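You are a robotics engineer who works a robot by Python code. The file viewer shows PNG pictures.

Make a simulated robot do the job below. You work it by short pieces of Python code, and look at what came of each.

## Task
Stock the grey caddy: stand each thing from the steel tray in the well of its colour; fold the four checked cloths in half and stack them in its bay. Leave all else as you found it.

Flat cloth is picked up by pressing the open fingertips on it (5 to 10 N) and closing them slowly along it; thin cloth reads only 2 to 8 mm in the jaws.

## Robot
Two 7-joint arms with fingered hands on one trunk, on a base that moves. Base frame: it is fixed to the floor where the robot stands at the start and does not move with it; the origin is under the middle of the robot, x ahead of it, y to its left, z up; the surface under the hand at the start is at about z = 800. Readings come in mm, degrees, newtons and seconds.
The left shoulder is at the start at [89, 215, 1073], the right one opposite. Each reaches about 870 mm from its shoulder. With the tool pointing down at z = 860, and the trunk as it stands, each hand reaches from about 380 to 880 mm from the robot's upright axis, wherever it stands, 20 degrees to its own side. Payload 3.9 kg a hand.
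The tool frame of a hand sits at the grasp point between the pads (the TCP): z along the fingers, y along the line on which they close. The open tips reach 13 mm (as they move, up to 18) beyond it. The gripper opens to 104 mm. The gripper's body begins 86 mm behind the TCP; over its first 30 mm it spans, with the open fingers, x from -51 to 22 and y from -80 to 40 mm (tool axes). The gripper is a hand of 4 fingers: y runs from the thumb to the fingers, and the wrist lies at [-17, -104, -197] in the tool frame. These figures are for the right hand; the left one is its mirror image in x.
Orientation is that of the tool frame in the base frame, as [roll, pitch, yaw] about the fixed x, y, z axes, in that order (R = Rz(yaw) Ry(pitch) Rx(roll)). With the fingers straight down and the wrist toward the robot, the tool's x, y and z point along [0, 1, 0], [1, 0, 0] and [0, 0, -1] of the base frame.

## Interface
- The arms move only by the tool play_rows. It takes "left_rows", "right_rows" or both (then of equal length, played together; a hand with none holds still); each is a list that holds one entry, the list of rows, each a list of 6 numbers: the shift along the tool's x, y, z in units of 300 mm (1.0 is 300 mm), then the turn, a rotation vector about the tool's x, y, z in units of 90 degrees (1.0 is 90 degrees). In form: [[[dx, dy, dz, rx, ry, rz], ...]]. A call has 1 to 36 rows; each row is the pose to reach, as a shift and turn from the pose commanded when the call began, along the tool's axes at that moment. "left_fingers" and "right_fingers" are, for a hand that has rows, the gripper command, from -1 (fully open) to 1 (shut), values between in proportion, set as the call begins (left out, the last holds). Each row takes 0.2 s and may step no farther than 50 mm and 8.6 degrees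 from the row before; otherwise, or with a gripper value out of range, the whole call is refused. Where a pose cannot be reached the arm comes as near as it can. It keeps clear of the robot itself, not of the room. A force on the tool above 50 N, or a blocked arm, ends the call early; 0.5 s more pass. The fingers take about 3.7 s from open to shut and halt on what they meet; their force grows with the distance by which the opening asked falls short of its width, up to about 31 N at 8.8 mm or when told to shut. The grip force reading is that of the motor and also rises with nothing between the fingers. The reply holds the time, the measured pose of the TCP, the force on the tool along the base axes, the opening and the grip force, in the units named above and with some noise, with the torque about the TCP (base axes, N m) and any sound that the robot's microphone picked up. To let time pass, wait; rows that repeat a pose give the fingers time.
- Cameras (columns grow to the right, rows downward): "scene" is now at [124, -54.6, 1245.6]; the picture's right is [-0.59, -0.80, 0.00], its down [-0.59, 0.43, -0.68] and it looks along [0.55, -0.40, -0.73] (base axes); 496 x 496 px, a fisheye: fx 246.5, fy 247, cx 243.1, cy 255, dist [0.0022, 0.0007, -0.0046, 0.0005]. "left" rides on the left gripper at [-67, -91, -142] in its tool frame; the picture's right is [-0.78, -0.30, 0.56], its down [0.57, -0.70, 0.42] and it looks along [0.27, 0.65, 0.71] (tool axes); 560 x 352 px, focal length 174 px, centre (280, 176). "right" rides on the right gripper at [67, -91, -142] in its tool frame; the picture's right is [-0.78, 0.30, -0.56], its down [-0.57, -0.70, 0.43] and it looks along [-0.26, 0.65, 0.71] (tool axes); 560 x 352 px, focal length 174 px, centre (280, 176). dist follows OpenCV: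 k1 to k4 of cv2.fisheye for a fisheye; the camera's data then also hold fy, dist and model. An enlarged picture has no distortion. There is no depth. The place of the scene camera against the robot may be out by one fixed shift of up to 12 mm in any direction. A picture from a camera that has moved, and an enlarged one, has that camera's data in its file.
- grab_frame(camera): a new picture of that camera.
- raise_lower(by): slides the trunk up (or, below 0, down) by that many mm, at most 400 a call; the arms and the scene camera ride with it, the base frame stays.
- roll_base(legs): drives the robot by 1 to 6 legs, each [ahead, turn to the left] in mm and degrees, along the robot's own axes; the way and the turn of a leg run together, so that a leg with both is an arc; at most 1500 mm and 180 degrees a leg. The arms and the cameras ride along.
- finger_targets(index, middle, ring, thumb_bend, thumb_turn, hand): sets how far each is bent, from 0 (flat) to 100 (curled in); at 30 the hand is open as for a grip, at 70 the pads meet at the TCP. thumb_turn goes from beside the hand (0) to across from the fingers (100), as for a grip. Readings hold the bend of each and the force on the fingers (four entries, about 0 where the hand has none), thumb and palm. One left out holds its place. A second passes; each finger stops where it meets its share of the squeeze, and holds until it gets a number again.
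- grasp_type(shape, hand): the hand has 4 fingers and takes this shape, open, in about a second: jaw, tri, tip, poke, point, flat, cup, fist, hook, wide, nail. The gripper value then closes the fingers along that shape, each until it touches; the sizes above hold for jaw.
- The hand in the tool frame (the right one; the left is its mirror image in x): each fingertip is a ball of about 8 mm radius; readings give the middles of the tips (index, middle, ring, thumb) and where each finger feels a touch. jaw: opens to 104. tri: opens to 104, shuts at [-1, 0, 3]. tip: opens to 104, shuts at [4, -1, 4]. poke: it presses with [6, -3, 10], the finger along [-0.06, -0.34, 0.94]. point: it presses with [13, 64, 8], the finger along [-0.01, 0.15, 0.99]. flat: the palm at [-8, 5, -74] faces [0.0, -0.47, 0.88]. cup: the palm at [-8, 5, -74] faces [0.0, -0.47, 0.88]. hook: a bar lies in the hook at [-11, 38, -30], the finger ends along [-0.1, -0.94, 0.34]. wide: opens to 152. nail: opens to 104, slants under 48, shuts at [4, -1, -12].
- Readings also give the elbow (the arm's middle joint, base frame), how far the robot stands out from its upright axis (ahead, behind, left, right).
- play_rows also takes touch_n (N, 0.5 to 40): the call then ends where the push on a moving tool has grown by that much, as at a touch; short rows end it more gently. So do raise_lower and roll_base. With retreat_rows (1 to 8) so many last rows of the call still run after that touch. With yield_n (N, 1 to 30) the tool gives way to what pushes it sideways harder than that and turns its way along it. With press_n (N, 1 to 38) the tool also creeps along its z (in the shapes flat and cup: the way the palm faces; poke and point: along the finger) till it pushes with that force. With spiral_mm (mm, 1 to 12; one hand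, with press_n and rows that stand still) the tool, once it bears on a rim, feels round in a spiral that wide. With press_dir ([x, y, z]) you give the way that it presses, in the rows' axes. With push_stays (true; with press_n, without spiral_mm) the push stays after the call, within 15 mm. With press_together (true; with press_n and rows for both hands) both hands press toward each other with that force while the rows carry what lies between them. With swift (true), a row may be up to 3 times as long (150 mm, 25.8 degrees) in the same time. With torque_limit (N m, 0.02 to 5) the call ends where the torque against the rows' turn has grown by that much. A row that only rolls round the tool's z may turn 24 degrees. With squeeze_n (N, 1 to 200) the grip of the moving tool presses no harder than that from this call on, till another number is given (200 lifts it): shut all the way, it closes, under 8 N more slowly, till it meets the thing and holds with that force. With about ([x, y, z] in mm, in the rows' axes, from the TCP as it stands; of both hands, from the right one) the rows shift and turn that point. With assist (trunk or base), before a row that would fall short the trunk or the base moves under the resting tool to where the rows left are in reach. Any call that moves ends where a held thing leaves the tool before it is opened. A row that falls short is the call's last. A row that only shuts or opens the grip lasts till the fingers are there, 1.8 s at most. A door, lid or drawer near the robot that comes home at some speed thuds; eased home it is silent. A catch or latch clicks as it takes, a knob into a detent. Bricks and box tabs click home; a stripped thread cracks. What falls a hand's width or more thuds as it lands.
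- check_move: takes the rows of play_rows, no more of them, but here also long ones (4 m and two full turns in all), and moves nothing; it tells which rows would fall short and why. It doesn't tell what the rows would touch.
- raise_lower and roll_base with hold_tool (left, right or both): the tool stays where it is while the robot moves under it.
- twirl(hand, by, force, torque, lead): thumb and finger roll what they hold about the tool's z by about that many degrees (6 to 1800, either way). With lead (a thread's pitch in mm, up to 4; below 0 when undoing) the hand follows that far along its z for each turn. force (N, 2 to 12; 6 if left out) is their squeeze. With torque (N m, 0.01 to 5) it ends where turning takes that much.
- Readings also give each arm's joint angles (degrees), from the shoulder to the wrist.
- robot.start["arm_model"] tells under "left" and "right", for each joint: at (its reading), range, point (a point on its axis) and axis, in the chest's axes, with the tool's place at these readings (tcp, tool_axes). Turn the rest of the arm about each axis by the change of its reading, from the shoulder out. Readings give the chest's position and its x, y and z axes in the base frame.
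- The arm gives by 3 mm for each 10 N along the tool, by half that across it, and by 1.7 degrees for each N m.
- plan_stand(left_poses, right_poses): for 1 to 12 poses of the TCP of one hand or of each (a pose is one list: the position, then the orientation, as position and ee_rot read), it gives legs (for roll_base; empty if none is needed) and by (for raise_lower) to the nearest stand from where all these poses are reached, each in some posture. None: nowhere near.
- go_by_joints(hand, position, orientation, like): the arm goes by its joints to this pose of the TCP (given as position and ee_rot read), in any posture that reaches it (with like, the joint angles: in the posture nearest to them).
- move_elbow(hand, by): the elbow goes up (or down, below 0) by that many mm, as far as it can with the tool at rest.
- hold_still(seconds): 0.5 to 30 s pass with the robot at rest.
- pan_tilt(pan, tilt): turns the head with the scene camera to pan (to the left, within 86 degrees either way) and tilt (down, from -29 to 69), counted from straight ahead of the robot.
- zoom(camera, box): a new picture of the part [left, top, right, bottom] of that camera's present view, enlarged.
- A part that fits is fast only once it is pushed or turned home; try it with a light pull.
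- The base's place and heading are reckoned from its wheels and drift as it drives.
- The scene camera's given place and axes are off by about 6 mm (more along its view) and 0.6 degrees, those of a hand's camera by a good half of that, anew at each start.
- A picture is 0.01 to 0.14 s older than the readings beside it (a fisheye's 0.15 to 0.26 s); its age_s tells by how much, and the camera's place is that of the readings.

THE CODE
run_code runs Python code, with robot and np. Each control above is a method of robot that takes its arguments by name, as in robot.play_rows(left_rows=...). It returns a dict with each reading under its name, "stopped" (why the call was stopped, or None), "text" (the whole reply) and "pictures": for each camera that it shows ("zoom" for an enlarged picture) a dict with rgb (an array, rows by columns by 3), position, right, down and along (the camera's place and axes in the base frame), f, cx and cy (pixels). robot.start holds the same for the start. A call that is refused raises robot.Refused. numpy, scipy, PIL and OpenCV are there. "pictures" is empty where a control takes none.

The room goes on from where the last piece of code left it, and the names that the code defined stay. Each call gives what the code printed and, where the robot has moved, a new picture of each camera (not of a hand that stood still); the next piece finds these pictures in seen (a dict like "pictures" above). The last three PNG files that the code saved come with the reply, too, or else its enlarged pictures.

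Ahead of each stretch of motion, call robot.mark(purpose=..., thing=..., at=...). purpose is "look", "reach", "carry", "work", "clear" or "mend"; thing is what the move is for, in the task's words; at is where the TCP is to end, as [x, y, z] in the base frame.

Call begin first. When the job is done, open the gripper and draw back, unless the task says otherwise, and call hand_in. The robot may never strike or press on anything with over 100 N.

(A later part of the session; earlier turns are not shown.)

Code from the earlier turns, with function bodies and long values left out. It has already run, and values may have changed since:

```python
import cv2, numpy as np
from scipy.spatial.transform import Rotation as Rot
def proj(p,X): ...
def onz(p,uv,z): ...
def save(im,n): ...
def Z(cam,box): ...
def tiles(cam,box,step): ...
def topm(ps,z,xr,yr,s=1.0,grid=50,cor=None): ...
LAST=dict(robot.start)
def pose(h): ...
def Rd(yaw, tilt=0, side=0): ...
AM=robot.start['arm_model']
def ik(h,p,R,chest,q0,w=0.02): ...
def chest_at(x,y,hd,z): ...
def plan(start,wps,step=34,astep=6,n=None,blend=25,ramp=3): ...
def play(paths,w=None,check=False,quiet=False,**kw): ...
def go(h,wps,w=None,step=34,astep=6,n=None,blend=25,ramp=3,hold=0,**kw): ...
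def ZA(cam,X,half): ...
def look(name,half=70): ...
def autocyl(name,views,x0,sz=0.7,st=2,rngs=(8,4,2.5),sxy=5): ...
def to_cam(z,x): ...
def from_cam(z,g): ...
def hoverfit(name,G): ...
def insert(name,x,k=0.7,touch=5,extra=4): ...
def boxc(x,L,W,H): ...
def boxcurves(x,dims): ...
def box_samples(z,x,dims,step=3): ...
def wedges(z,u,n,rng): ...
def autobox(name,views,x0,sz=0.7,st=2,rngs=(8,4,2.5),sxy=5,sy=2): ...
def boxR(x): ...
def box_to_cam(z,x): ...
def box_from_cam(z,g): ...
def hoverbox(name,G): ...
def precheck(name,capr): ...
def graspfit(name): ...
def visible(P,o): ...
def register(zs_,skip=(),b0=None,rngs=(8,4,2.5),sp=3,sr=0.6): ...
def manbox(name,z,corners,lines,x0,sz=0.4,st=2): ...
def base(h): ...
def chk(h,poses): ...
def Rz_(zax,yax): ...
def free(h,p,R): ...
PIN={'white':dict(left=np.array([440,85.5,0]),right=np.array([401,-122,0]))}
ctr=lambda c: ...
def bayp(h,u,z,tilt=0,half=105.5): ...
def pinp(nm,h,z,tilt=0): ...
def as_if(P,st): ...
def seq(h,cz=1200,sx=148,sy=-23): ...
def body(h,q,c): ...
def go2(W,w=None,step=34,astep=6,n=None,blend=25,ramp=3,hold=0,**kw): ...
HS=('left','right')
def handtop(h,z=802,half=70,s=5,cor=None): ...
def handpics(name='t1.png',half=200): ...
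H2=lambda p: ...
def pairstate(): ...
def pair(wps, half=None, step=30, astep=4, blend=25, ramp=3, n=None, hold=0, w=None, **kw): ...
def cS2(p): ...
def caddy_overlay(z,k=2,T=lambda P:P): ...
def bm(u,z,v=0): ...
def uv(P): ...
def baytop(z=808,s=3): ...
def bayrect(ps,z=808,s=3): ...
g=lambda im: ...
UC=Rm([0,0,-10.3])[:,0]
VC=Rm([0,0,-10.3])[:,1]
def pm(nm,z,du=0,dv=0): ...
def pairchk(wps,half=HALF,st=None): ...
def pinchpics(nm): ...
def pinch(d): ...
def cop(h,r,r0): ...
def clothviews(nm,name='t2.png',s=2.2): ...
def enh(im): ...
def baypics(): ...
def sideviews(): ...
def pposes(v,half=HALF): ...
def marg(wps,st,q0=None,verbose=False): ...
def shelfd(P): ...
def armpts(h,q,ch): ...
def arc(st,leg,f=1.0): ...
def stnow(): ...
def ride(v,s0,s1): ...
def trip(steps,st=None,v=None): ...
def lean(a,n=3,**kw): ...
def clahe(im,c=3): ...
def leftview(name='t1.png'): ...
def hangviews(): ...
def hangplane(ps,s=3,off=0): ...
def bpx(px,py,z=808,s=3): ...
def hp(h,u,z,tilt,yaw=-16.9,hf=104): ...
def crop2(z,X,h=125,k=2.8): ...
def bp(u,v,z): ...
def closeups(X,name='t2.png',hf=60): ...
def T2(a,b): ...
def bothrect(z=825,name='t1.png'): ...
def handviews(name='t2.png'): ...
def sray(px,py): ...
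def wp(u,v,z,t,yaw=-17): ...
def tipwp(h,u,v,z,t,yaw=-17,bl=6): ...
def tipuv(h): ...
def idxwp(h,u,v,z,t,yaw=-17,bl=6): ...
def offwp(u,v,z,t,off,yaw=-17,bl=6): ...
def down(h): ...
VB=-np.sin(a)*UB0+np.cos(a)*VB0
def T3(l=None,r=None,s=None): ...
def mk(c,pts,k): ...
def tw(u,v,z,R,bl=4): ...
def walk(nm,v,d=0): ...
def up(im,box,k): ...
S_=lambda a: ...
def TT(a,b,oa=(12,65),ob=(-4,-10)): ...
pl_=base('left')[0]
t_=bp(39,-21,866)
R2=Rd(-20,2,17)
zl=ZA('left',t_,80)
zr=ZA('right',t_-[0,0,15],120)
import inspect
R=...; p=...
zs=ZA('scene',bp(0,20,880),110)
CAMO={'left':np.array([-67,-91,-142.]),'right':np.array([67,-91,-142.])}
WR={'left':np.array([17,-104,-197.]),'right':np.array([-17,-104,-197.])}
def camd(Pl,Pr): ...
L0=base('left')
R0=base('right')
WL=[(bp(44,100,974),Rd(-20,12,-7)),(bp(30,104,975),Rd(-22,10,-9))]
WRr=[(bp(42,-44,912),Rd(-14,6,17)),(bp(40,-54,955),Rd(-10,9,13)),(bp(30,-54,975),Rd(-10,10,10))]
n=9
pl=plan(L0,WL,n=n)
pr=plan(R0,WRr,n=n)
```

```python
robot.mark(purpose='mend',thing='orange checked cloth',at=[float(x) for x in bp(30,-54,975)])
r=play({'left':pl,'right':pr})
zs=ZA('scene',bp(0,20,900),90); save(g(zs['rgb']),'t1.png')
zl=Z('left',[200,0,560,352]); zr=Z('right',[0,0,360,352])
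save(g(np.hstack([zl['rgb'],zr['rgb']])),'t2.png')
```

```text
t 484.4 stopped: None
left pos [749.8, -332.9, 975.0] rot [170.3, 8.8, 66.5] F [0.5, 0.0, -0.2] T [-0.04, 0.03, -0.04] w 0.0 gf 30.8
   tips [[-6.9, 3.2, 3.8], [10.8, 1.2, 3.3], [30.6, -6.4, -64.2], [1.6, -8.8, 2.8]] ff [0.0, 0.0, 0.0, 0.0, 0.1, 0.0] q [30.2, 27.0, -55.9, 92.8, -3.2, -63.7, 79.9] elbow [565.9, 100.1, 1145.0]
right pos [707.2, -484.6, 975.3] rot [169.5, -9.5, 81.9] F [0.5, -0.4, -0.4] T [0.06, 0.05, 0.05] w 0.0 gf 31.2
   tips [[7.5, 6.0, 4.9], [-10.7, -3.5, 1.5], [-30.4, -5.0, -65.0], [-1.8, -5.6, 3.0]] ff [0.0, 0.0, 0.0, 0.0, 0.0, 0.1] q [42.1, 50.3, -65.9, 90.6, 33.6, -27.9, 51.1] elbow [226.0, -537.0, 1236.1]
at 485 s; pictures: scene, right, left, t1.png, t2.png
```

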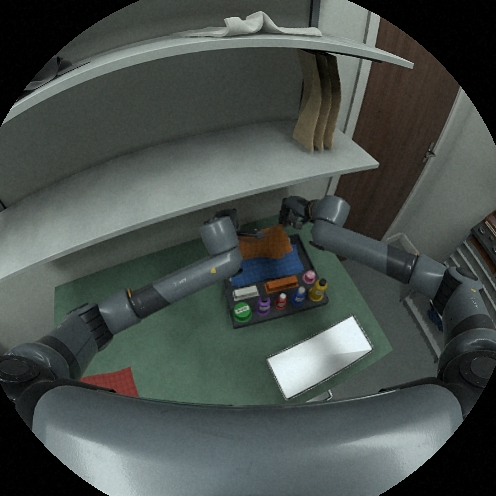

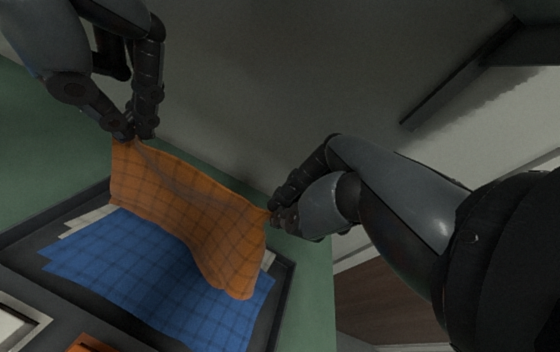

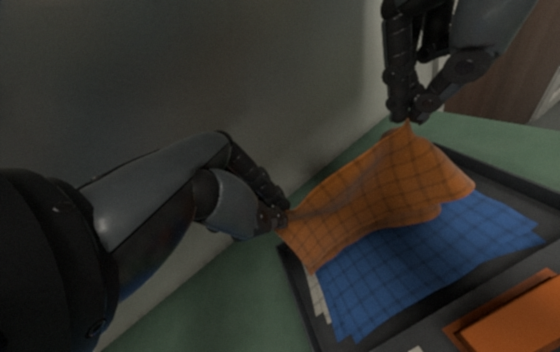

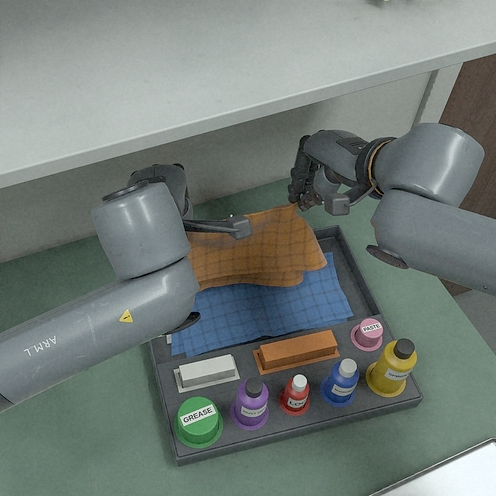

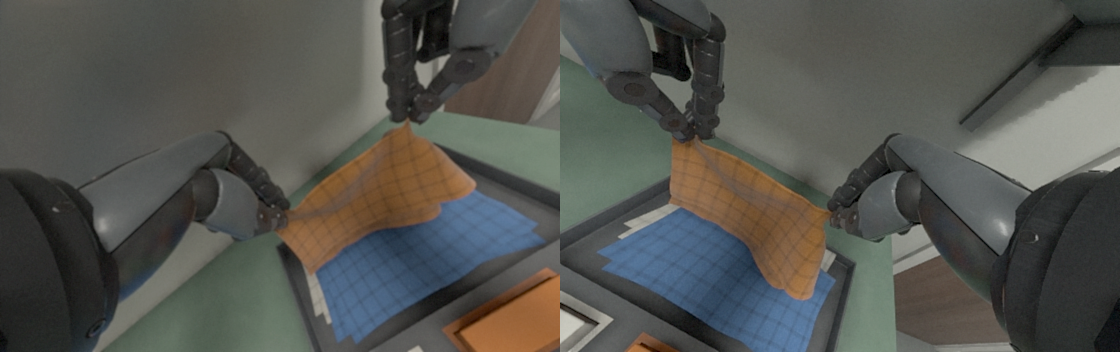

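```python
zs=ZA('scene',bp(20,0,900),55); 
zl=Z('left',[250,90,510,300]); zr=Z('right',[70,110,330,320])
save(up(g(zs['rgb']),2),'t1.png'); save(up(g(zl['rgb']),1.8),'t2.png'); save(up(g(zr['rgb']),1.8),'t3.png')
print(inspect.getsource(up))
```

```text
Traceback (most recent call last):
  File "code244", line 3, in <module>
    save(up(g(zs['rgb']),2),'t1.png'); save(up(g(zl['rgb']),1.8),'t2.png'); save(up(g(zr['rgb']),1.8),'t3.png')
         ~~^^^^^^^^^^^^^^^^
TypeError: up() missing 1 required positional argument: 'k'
at 488 s; pictures: 2725_zoom.png, 2726_zoom.png, 2727_zoom.png
```

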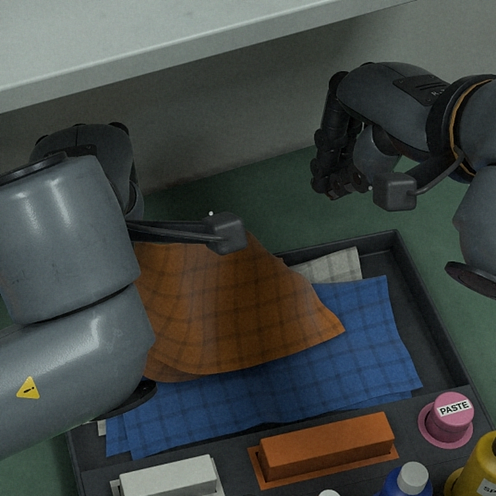

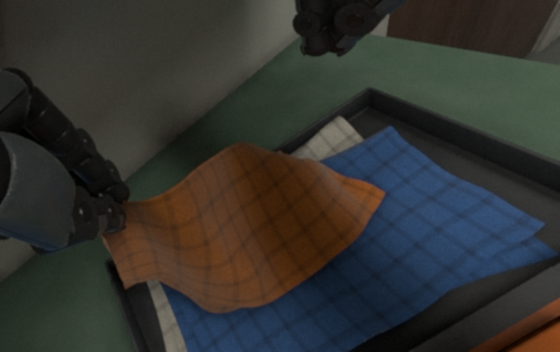

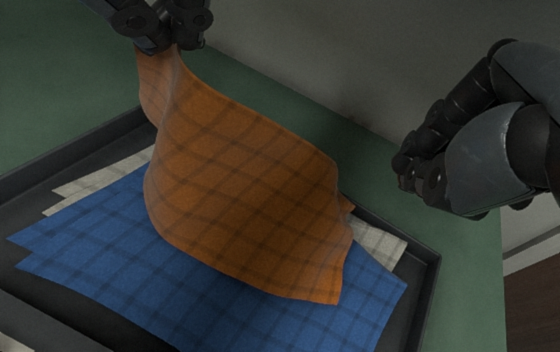

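```python
zs=ZA('scene',bp(20,10,880),50); 
zl=Z('left',[250,90,510,300]); zr=Z('right',[70,110,330,320])
def UP(im,k): return cv2.resize(im,None,fx=k,fy=k,interpolation=cv2.INTER_CUBIC)
save(UP(g(zs['rgb']),2),'t1.png'); save(UP(g(zl['rgb']),1.8),'t2.png'); save(UP(g(zr['rgb']),1.8),'t3.png')
```

```text
at 490 s; pictures: t1.png, t2.png, t3.png
```

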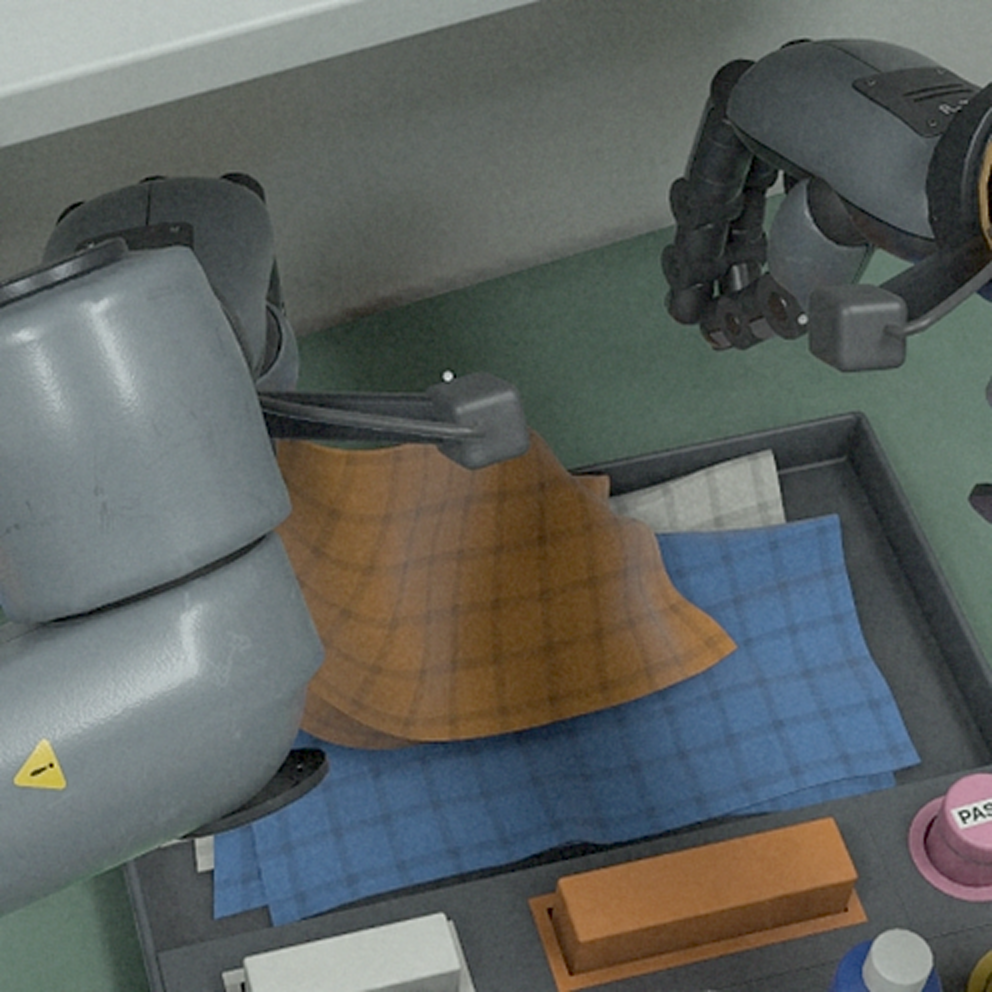

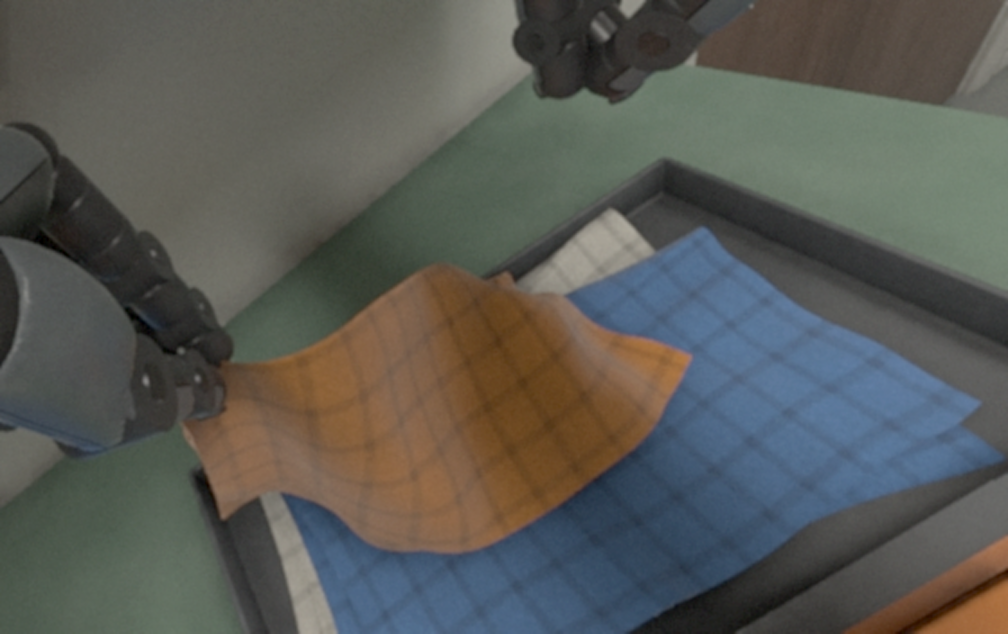

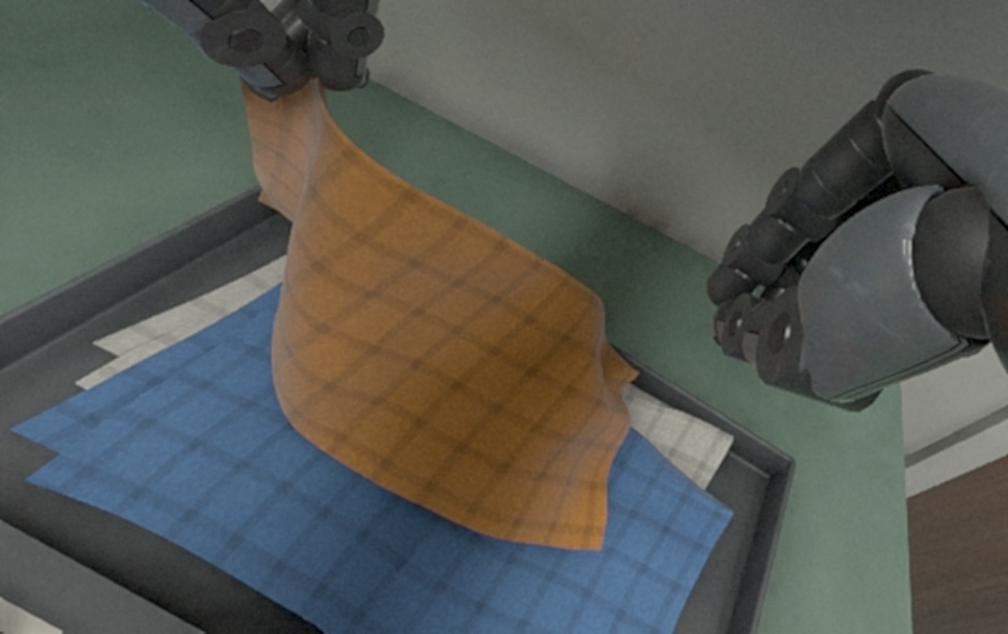

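```python
print('near R corner',T3(l=(691,356),r=(602,548),s=(735,648)))
print('tip',T3(l=(508,273),r=(637,372),s=(608,477)))
print('notch',T3(l=(515,290),r=(622,395),s=(610,512)))
print('edge bump',T3(l=(565,295),r=(631,422),s=(655,530)))
print('edge2',T3(l=(610,333),r=(610,470),s=(678,595)))
print('peak',T3(l=(445,265),r=(600,295)))
print('crest mid',T3(l=(330,335),r=(400,180)))
for h in HS: print(h,uv(pose(h)[0]), uv(pose(h)[0]+pose(h)[1]@CAMO[h]))
```

```text
near R corner (array([  6.7, -86.1, 786.6]), [10.9, 6.7, 7.9])
tip (array([ 74.5, -49. , 828.9]), [12.4, 3.3, 12.7])
notch (array([ 69.6, -49.7, 812.6]), [15.3, 4.5, 13.0])
edge bump (array([ 55.6, -63.8, 812.5]), [11.1, 5.4, 12.0])
edge2 (array([ 36.9, -70.4, 789.6]), [10.0, 6.8, 10.7])
peak (array([ 65.2,  -6.6, 892.8]), [4.5, 4.5])
crest mid (array([ 15.7,  61.1, 960.3]), [5.7, 5.7])
left [ 30.1 103.8 975. ] [ -88.8   72.1 1108.4]
right [ 30.6 -53.8 975.3] [ -89.9  -24.1 1107.7]
at 490 s; pictures: none, as the robot has not moved
```

```python
for nm,z,s_,l_,r_ in [('caddy',830,(862,413),(665,160),(793,458)),('blueFR',826,(838,515),(706,228),(733,513)),('whiteFR',822,(773,451),(612,210),(733,438)),('blueNR',812,(920,762),(980,403),None),('blueNL',808,(215,917),None,(12,432))]:
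    out=[]
    for c,p,k in ((zs,s_,2),(zl,l_,1.8),(zr,r_,1.8)):
        out.append(None if p is None else uv(onz(c,np.array(p)/k,z)))
    print(nm,out)
```

```text
caddy [array([  65.1, -157.7,  830. ]), array([  94.6, -159.6,  830. ]), array([  80.4, -152.1,  830. ])]
blueFR [array([  23.1, -132.3,  826. ]), array([  50.5, -134.4,  826. ]), array([  36.7, -128.3,  826. ])]
whiteFR [array([  61.3, -120.6,  822. ]), array([  91.1, -121.5,  822. ]), array([  75.3, -115.4,  822. ])]
blueNR [array([ -80.2, -127.1,  812. ]), array([ -55.1, -127.6,  812. ]), None]
blueNL [array([-77. , 135.5, 808. ]), None, array([-67.3, 141.2, 808. ])]
at 490 s; pictures: none, as the robot has not moved
```

```python
from scipy.optimize import least_squares
def rotcam(c,rv,dp=(0,0,0)):
    Q=Rot.from_rotvec(rv).as_matrix(); d=dict(c)
    for k in ('right','down','along'): d[k]=Q@np.array(c[k],float)
    d['position']=np.array(c['position'],float)+np.array(dp); return d
def align(c,px,X):
    f=lambda a: np.r_[(proj(rotcam(c,a),np.array(X))-np.array(px)).ravel(),a*30]
    s=least_squares(f,np.zeros(3)); return rotcam(c,s.x),np.degrees(s.x).round(2),np.abs(s.fun[:-3]).max().round(1)
refs=[(830,(862,413),(665,160),(793,458)),(826,(838,515),(706,228),(733,513)),(822,(773,451),(612,210),(733,438))]
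XR=[onz(zr,np.array(r_[3])/1.8,r_[0]) for r_ in refs]
XNL=onz(zr,np.array((12,432))/1.8,808)
zs0,zl0=zs,zl
zs,a,e=align(cS2(zs0),[np.array(r_[1])/2 for r_ in refs]+[np.array((215,917))/2],XR+[XNL]); print(a,e)
XNR=onz(zs,np.array((920,762))/2,812)
zl,a,e=align(zl0,[np.array(r_[2])/1.8 for r_ in refs]+[np.array((980,403))/1.8],XR+[XNR]); print(a,e)
print('near R corner',T3(l=(691,356),r=(602,548),s=(735,648)))
print('tip',T3(l=(508,273),r=(637,372),s=(608,477)))
print('notch',T3(l=(515,290),r=(622,395),s=(610,512)))
print('edge bump',T3(l=(565,295),r=(631,422),s=(655,530)))
print('edge2',T3(l=(610,333),r=(610,470),s=(678,595)))
print('peak',T3(l=(445,265),r=(600,295)))
print('crest mid',T3(l=(330,335),r=(400,180)))
print('lefttip',T3(l=(222,517),r=(260,203)))
```

```text
[0.16 0.41 0.76] 2.4
[0.86 2.3  0.22] 1.6
near R corner (array([ -4.1, -75. , 812.2]), [0.7, 0.6, 0.9])
tip (array([ 73.3, -45.5, 829.4]), [0.5, 0.4, 0.2])
notch (array([ 67.9, -46.1, 813.7]), [2.1, 1.9, 0.2])
edge bump (array([ 47.7, -56.9, 825.4]), [1.2, 1.5, 0.3])
edge2 (array([ 25.8, -61.1, 811.1]), [2.0, 2.7, 0.8])
peak (array([ 63.9,  -6.5, 884.8]), [1.2, 1.2])
crest mid (array([ 14.8,  62.4, 954.7]), [1.9, 1.9])
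lefttip (array([ 42.6, 162.7, 828.3]), [0.5, 0.5])
at 490 s; pictures: none, as the robot has not moved
```

```python
print({k:{h:np.round(v[h]) for h in HS} for k,v in PIN.items()}, UC,VC)
ps=[cS2(p) for p in tiles('scene',[40,200,400,430],130)]
im=topm(ps,800,(250,950),(-500,350),1.2)
save(g(im),'t1.png')
```

```text
{'white': {'left': array([440.,  86.,   0.]), 'right': array([ 401, -122,    0])}, 'red': {'left': array([488., 402.,   0.]), 'right': array([449., 194.,   0.])}, 'blue': {'left': array([747.,  39.,   0.]), 'right': array([ 708., -169.,    0.])}, 'orange': {'left': array([795., 355.,   0.]), 'right': array([756., 148.,   0.])}} [ 0.98 -0.18 -0.  ] [0.18 0.98 0.  ]
at 490 s; pictures: t1.png
```

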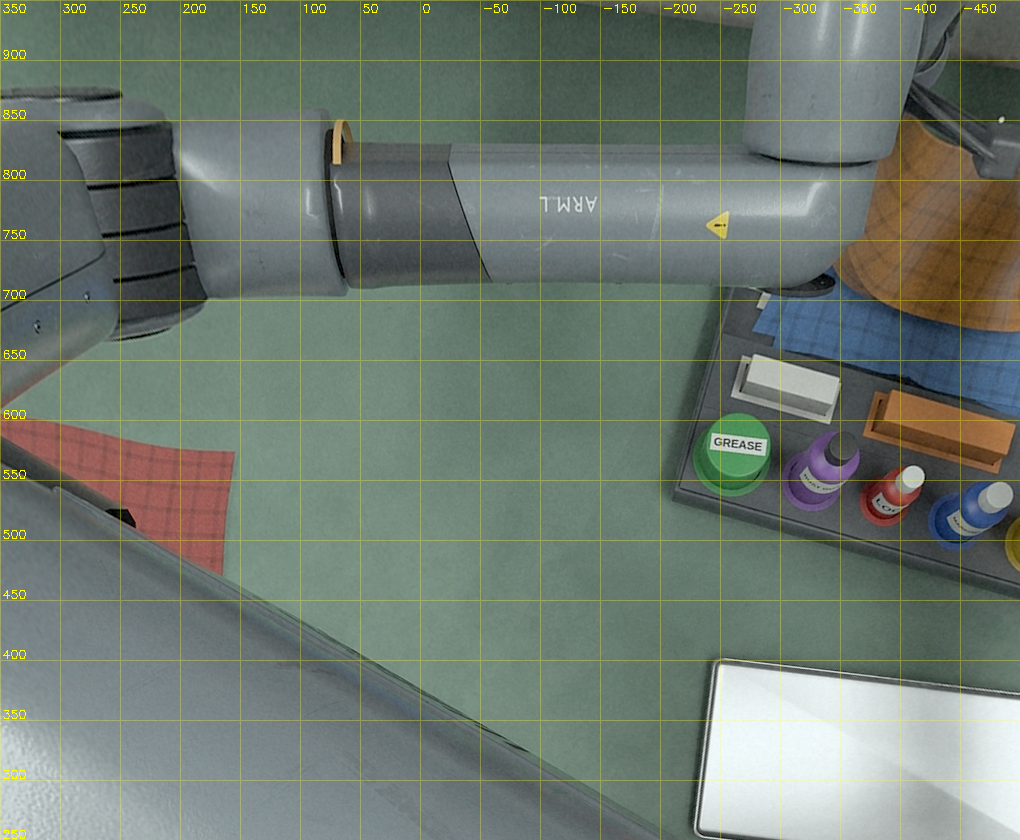

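```python
def handpts(h,P):
    sx=-1 if h=='left' else 1
    Q=[[x*sx,y,z] for x in (-51,25) for y,z in ((55,-40),(60,-70),(42,-116),(-20,-150),(-60,-100))]
    pts=P[0]+np.array(Q)@P[1].T
    return pts
def clear(paths,st=None,show_=True):
    st=st or stnow(); ch=chest_at(*st); q={h:np.array(LAST[h+'_joint angles'],float) for h in HS}
    N=len(list(paths.values())[0])
    for i in range(N):
        row=[]
        for h in paths:
            P=paths[h][i]; q[h],ep,er=ik(h,P[0],P[1],ch,q[h]); rg=np.array(AM[h]['range']); mg=np.minimum(q[h]-rg[:,0],rg[:,1]-q[h])
            row.append('%s %s hand %d arm %d cam %d ep %.0f j%d:%d'%(h[0],uv(P[0]).round().astype(int),shelfd(handpts(h,P)).min(),shelfd(armpts(h,q[h],ch)).min(),shelfd(P[0]+P[1]@CAMO[h]),ep,mg.argmin()+1,mg.min()))
        if len(paths)==2: row.append('cams %d'%camd(paths['left'][i],paths['right'][i])[0])
        print(' | '.join(row))
WL=[(bp(-30,125,1035),Rd(-18,14,-3)),(bp(-85,205,1075),Rd(-14,14,0)),(bp(-145,295,1100),Rd(-12,12,0))]
WRr=[(bp(-30,-50,990),Rd(-10,8,8)),(bp(-85,0,1000),Rd(-10,6,5)),(bp(-140,75,1000),Rd(-10,4,3))]
n=16
P2={'left':plan(base('left'),WL,n=n,blend=45),'right':plan(base('right'),WRr,n=n,blend=45)}
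clear(P2); r=play(P2,check=True)
```

```text
l [ 26 105 979] hand 97 arm 74 cam 112 ep 0 j4:50 | r [ 26 -54 976] hand 99 arm 90 cam 115 ep 0 j4:52 | cams 96
l [ 18 108 988] hand 88 arm 70 cam 107 ep 0 j6:47 | r [ 17 -53 978] hand 97 arm 92 cam 115 ep 0 j4:49 | cams 94
l [   4  113 1002] hand 75 arm 68 cam 101 ep 0 j6:42 | r [  2 -52 982] hand 92 arm 97 cam 115 ep 0 j4:45 | cams 92
l [ -12  120 1017] hand 61 arm 75 cam 99 ep 0 j6:36 | r [-15 -48 986] hand 88 arm 104 cam 118 ep 0 j4:41 | cams 88
l [ -27  130 1031] hand 49 arm 87 cam 102 ep 0 j6:32 | r [-30 -43 990] hand 85 arm 112 cam 123 ep 0 j4:37 | cams 87
l [ -41  143 1042] hand 39 arm 98 cam 104 ep 0 j6:28 | r [-45 -35 993] hand 83 arm 121 cam 128 ep 0 j4:34 | cams 88
l [ -54  160 1052] hand 32 arm 108 cam 108 ep 0 j6:25 | r [-58 -24 995] hand 84 arm 129 cam 134 ep 0 j4:31 | cams 91
l [ -66  177 1061] hand 31 arm 119 cam 112 ep 0 j4:21 | r [-71 -12 997] hand 86 arm 136 cam 140 ep 0 j4:28 | cams 93
l [ -78  194 1069] hand 30 arm 129 cam 118 ep 0 j4:17 | r [-82   0 998] hand 89 arm 144 cam 146 ep 0 j4:26 | cams 96
l [ -90  212 1076] hand 23 arm 139 cam 125 ep 0 j4:13 | r [-94  13 999] hand 93 arm 151 cam 152 ep 0 j4:23 | cams 100
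l [-102  230 1082] hand 17 arm 148 cam 132 ep 0 j4:8 | r [-104   27 1000] hand 97 arm 158 cam 158 ep 0 j4:22 | cams 106
l [-114  249 1087] hand 12 arm 157 cam 139 ep 0 j4:4 | r [-115   40 1000] hand 101 arm 165 cam 164 ep 0 j4:20 | cams 112
l [-127  267 1092] hand 8 arm 166 cam 147 ep 0 j4:3 | r [-125   54 1000] hand 102 arm 172 cam 171 ep 0 j4:19 | cams 117
l [-137  283 1097] hand 12 arm 174 cam 154 ep 0 j4:3 | r [-133   66 1000] hand 104 arm 177 cam 176 ep 0 j4:18 | cams 122
l [-143  292 1099] hand 16 arm 179 cam 158 ep 0 j4:3 | r [-138   73 1000] hand 105 arm 181 cam 179 ep 0 j4:17 | cams 125
l [-145  295 1100] hand 17 arm 180 cam 160 ep 0 j4:3 | r [-140   75 1000] hand 105 arm 182 cam 180 ep 0 j4:17 | cams 126
every row is in reach
left fingertips at the last pose, as now bent (base frame): [[637.0, -110.0, 1098.0], [639.0, -92.0, 1099.0], [624.0, -69.0, 1163.0], [627.0, -98.0, 1097.0]]
right fingertips at the last pose, as now bent (base frame): [[586.0, -308.0, 996.0], [579.0, -325.0, 996.0], [562.0, -345.0, 1057.0], [573.0, -313.0, 998.0]]
at 490 s; pictures: scene
```

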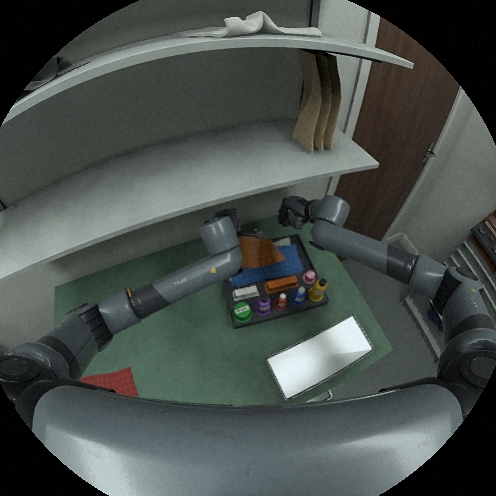

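```python
WL=[(bp(-28,122,1020),Rd(-18,14,-3)),(bp(-68,205,1044),Rd(-14,12,0)),(bp(-95,320,1046),Rd(-12,10,0))]
WRr=[(bp(-30,-50,985),Rd(-10,8,8)),(bp(-80,5,990),Rd(-10,6,5)),(bp(-110,95,985),Rd(-10,4,3))]
n=14
P2={'left':plan(base('left'),WL,n=n,blend=45),'right':plan(base('right'),WRr,n=n,blend=45)}
WL2=[(bp(-100,380,960),Rd(-12,6,0)),(bp(-105,440,880),Rd(-12,2,0)),(bp(-105,470,830),Rd(-12,0,0))]
WR2=[(bp(-105,160,960),Rd(-12,2,0)),(bp(-105,230,900),Rd(-12,0,0)),(bp(-105,262,825),Rd(-12,0,0))]
P3={'left':plan(P2['left'][-1],WL2,n=8),'right':plan(P2['right'][-1],WR2,n=8)}
clear({h:P2[h]+P3[h] for h in HS}); r=play({h:P2[h]+P3[h] for h in HS},check=True)
```

```text
l [ 26 105 978] hand 97 arm 75 cam 112 ep 0 j4:49 | r [ 25 -54 976] hand 99 arm 90 cam 115 ep 0 j4:52 | cams 96
l [ 14 109 987] hand 89 arm 72 cam 109 ep 0 j6:46 | r [ 14 -53 978] hand 97 arm 94 cam 116 ep 0 j4:49 | cams 93
l [  -3  115 1000] hand 77 arm 76 cam 107 ep 0 j6:40 | r [ -4 -51 980] hand 94 arm 101 cam 119 ep 0 j4:45 | cams 88
l [ -21  126 1014] hand 65 arm 87 cam 110 ep 0 j6:35 | r [-23 -45 983] hand 90 arm 110 cam 124 ep 0 j4:40 | cams 85
l [ -36  143 1025] hand 55 arm 96 cam 111 ep 0 j6:30 | r [-40 -36 986] hand 89 arm 120 cam 130 ep 0 j4:36 | cams 86
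l [ -48  164 1032] hand 49 arm 102 cam 111 ep 0 j6:27 | r [-55 -22 988] hand 90 arm 129 cam 137 ep 0 j4:32 | cams 88
l [ -58  186 1038] hand 44 arm 108 cam 111 ep 0 j4:23 | r [-68  -7 988] hand 92 arm 136 cam 142 ep 0 j4:30 | cams 90
l [ -67  210 1042] hand 41 arm 112 cam 112 ep 0 j4:19 | r [-78  10 989] hand 94 arm 141 cam 147 ep 0 j4:28 | cams 92
l [ -74  234 1044] hand 40 arm 115 cam 113 ep 0 j4:15 | r [-87  29 988] hand 97 arm 146 cam 151 ep 0 j4:26 | cams 97
l [ -81  258 1045] hand 40 arm 117 cam 114 ep 0 j4:12 | r [-94  47 988] hand 99 arm 149 cam 154 ep 0 j4:25 | cams 101
l [ -86  283 1045] hand 41 arm 118 cam 114 ep 0 j4:9 | r [-100   66  987] hand 101 arm 151 cam 157 ep 0 j4:25 | cams 106
l [ -91  304 1046] hand 41 arm 120 cam 115 ep 0 j4:6 | r [-106   82  986] hand 103 arm 153 cam 159 ep 0 j4:25 | cams 109
l [ -94  316 1046] hand 42 arm 120 cam 115 ep 0 j4:5 | r [-109   92  985] hand 104 arm 154 cam 160 ep 0 j4:25 | cams 111
l [ -95  320 1046] hand 42 arm 121 cam 115 ep 0 j4:5 | r [-110   95  985] hand 105 arm 154 cam 161 ep 0 j4:25 | cams 112
l [ -96  327 1036] hand 48 arm 119 cam 118 ep 0 j4:5 | r [-109  105  981] hand 106 arm 153 cam 161 ep 0 j4:26 | cams 105
l [ -97  343 1013] hand 67 arm 119 cam 128 ep 0 j4:8 | r [-107  130  972] hand 111 arm 149 cam 161 ep 0 j4:30 | cams 89
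l [-99 369 976] hand 101 arm 125 cam 149 ep 0 j4:12 | r [-105  167  953] hand 125 arm 147 cam 167 ep 0 j4:37 | cams 69
l [-102  399  935] hand 139 arm 142 cam 176 ep 0 j4:18 | r [-105  203  923] hand 152 arm 156 cam 186 ep 0 j2:44 | cams 62
l [-104  429  894] hand 179 arm 165 cam 207 ep 0 j4:25 | r [-105  234  889] hand 184 arm 176 cam 212 ep 0 j2:37 | cams 61
l [-105  453  859] hand 213 arm 184 cam 235 ep 0 j4:32 | r [-105  250  854] hand 219 arm 203 cam 243 ep 0 j2:32 | cams 69
l [-105  466  837] hand 234 arm 195 cam 253 ep 0 j4:36 | r [-105  259  832] hand 240 arm 221 cam 263 ep 0 j2:29 | cams 73
l [-105  470  830] hand 242 arm 198 cam 259 ep 0 j4:38 | r [-105  262  825] hand 247 arm 227 cam 270 ep 0 j2:28 | cams 75
every row is in reach
left fingertips at the last pose, as now bent (base frame): [[722.0, 49.0, 828.0], [724.0, 67.0, 829.0], [722.0, 86.0, 896.0], [712.0, 60.0, 829.0]]
right fingertips at the last pose, as now bent (base frame): [[671.0, -139.0, 820.0], [664.0, -156.0, 821.0], [651.0, -172.0, 884.0], [658.0, -143.0, 823.0]]
at 490 s; pictures: scene
```

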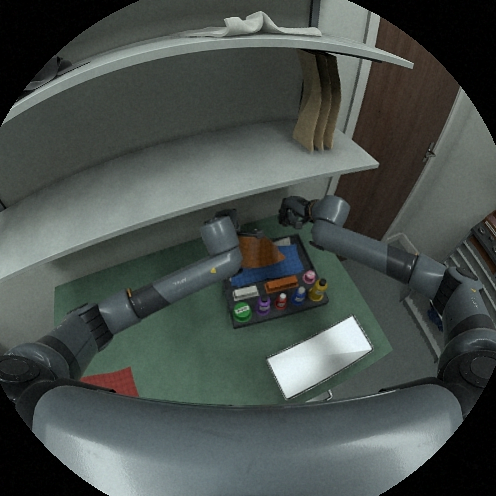

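```python
robot.mark(purpose='mend',thing='orange checked cloth',at=[float(x) for x in bp(-95,320,1046)])
r=play(P2,w={'right':55})
zs=ZA('scene',bp(-90,250,880),75); zl=Z('left',[200,40,560,352]); zr=Z('right',[0,40,330,352])
save(UP(g(zs['rgb']),2),'t1.png'); save(np.hstack([g(zl['rgb']),g(zr['rgb'])]),'t2.png')
```

```text
t 492.8 stopped: None
left pos [689.6, -90.7, 1047.0] rot [170.3, -0.2, 77.9] F [0.5, 0.1, -0.3] T [-0.04, 0.03, -0.04] w 0.0 gf 31.1
   tips [[-6.8, 4.6, 4.1], [10.8, 1.2, 3.3], [30.6, -6.4, -64.2], [1.6, -8.8, 2.8]] ff [0.1, 0.0, 0.0, 0.0, 0.0, 0.1] q [-0.2, 57.4, -42.9, 139.0, -8.2, -83.4, 81.1] elbow [506.0, 295.0, 1192.1]
right pos [612.7, -303.1, 984.2] rot [175.8, -2.6, 80.3] F [0.0, -0.4, 0.1] T [0.04, 0.02, 0.03] w 55.2 gf 0.2
   tips [[10.4, 34.7, 4.5], [-11.0, 34.3, 4.1], [-30.4, -6.9, -54.2], [0.1, -36.7, 3.1]] ff [0.0, 0.0, 0.1, 0.0, 0.0, 0.1] q [31.9, 44.0, -69.7, 118.5, 7.5, -62.9, 67.8] elbow [205.8, -506.9, 1185.0]
at 493 s; pictures: scene, right, left, t1.png, t2.png
```

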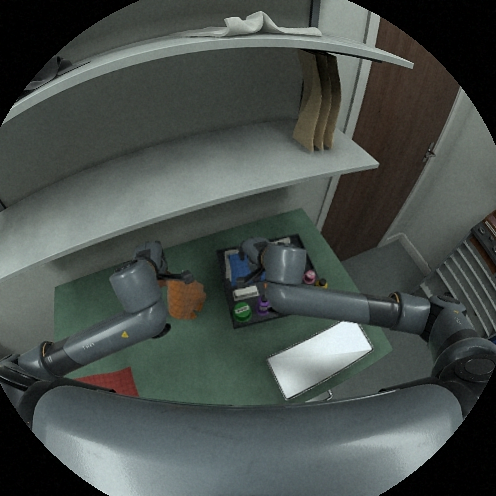

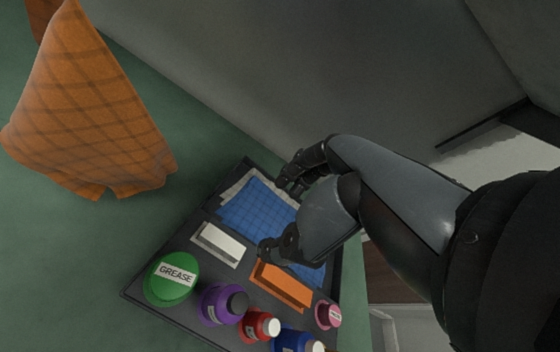

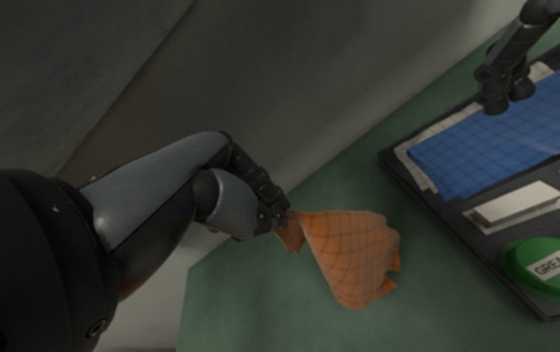

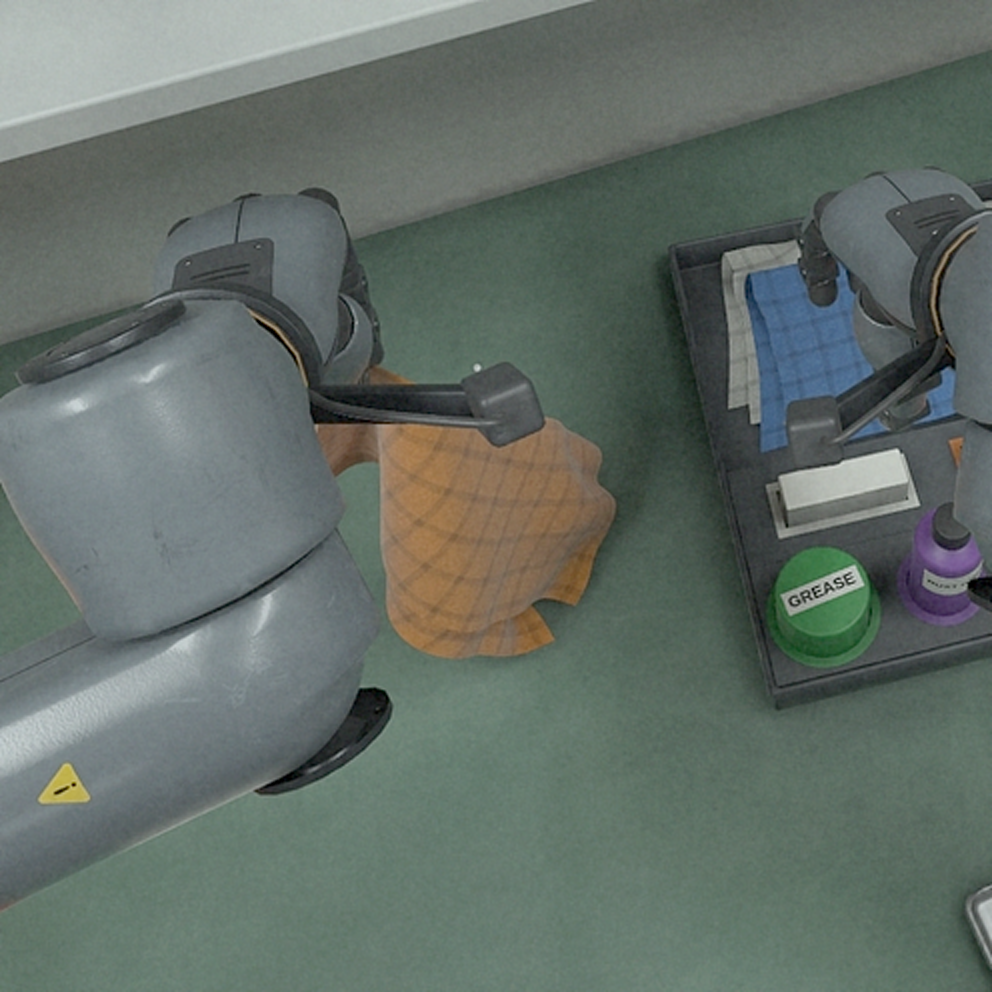

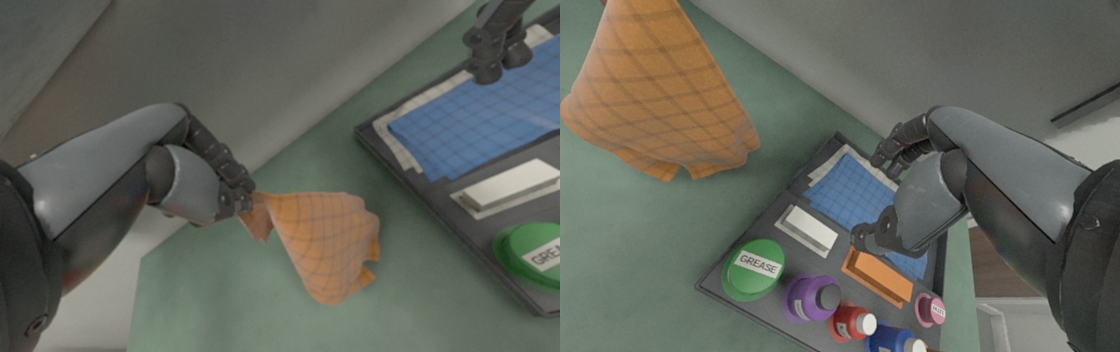

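```python
zs=ZA('scene',bp(-95,290,850),36); zl=Z('left',[290,190,440,320]); zr=Z('right',[0,70,200,220])
save(UP(clahe(zs['rgb'],2),2),'t1.png'); save(UP(clahe(zl['rgb'],2),1.8),'t2.png'); save(UP(clahe(zr['rgb'],2),1.8),'t3.png')
```

```text
at 495 s; pictures: t1.png, t2.png, t3.png
```

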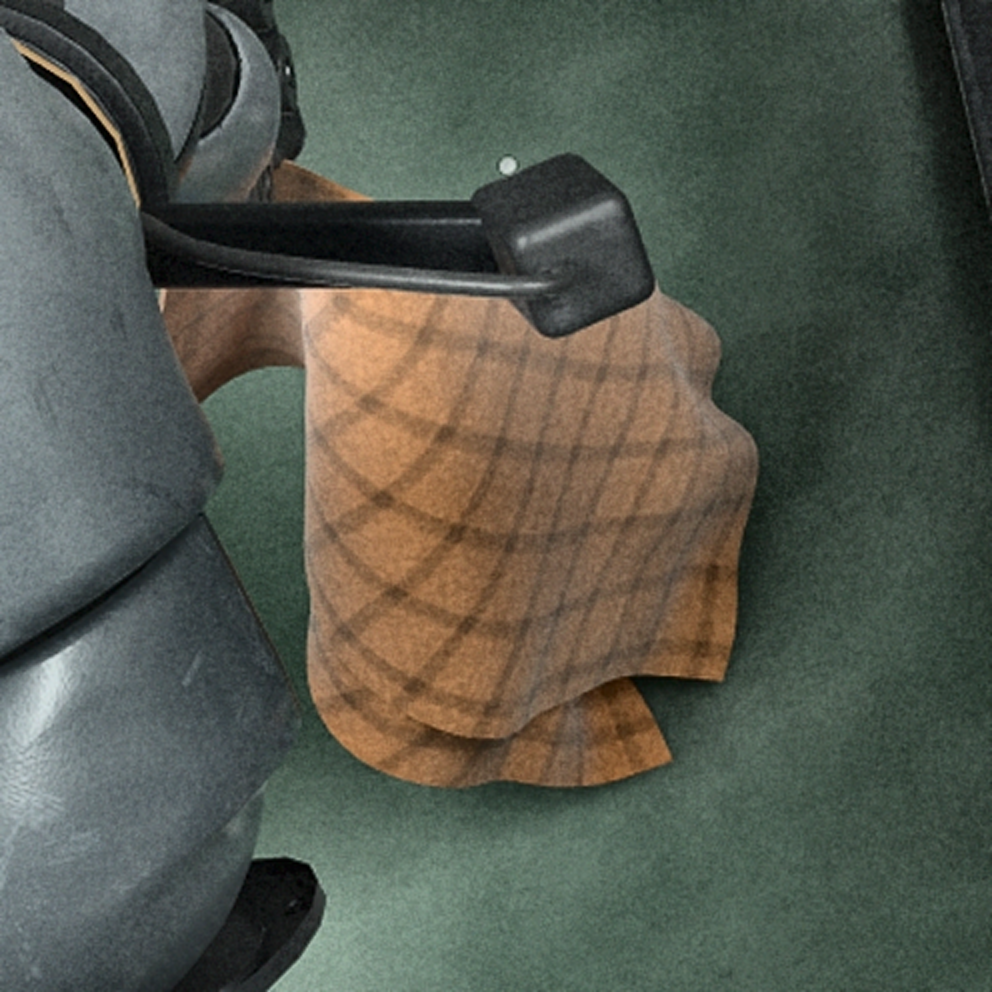

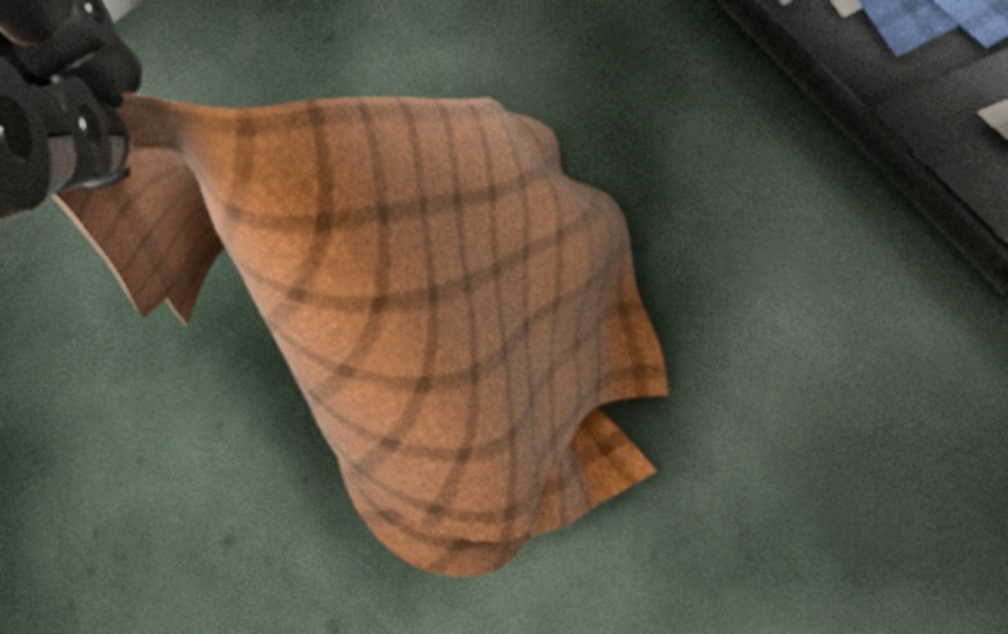

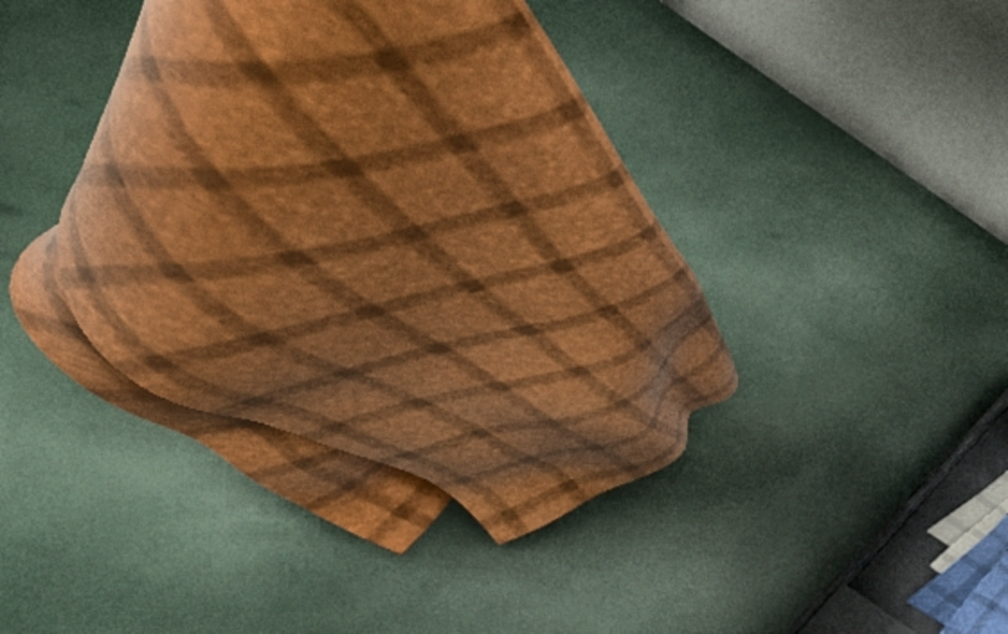

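```python
refs=[(803,(724,681),(667,395),(500,545)),(803,(671,763),(657,472),(403,554))]
zs0,zl0=zs,zl
zs=cS2(zs0)
for r_ in refs: print([uv(onz(c,np.array(p)/k,r_[0])) for c,p,k in ((zs,r_[1],2),(zl,r_[2],1.8),(zr,r_[3],1.8))], T3(l=r_[2],r=r_[3],s=r_[1]), T3(r=r_[3],s=r_[1]), T3(l=r_[2],r=r_[3]))
print('crest end',T3(l=(548,130),r=(737,385),s=(718,350)), T3(l=(548,130),r=(737,385)))
print('bump',T3(l=(612,203),r=(685,452),s=(755,450)))
print('x1',T3(l=(497,268),r=(437,350)),T3(l=(433,294),r=(368,310)))
print(uv(np.array(zr['position'])),uv(np.array(zl['position'])),uv(np.array(zs['position'])))
```

```text
[array([-128.2,  259.3,  803. ]), array([-121.8,  264.7,  803. ]), array([-133.6,  266.1,  803. ])] (array([-129.8,  262.3,  809.6]), [6.7, 5.6, 3.7]) (array([-139.7,  256.7,  828.8]), [0.7, 0.7]) (array([-128. ,  265.3,  804.5]), [5.8, 5.8])
[array([-146.8,  275.7,  803. ]), array([-140.2,  279.9,  803. ]), array([-151.1,  281.6,  803. ])] (array([-147.4,  277.9,  808.5]), [6.3, 5.0, 3.2]) (array([-154.9,  273.3,  822.9]), [0.3, 0.3]) (array([-146.2,  280.1,  806. ]), [5.4, 5.4])
crest end (array([-50. , 247.6, 844.1]), [6.8, 3.1, 5.3]) (array([-45.2, 250.4, 839.3]), [4.4, 4.4])
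bump (array([-75.7, 243.5, 829.1]), [6.3, 4.6, 4.1])
x1 (array([-115.6,  280.9,  902. ]), [13.5, 13.5]) (array([-114.9,  301.1,  898.6]), [14.4, 14.4])
[-217.1  144.2 1122.8] [-202.7  243.9 1171.6] [-447.2  191.5 1565.8]
at 495 s; pictures: none, as the robot has not moved
```

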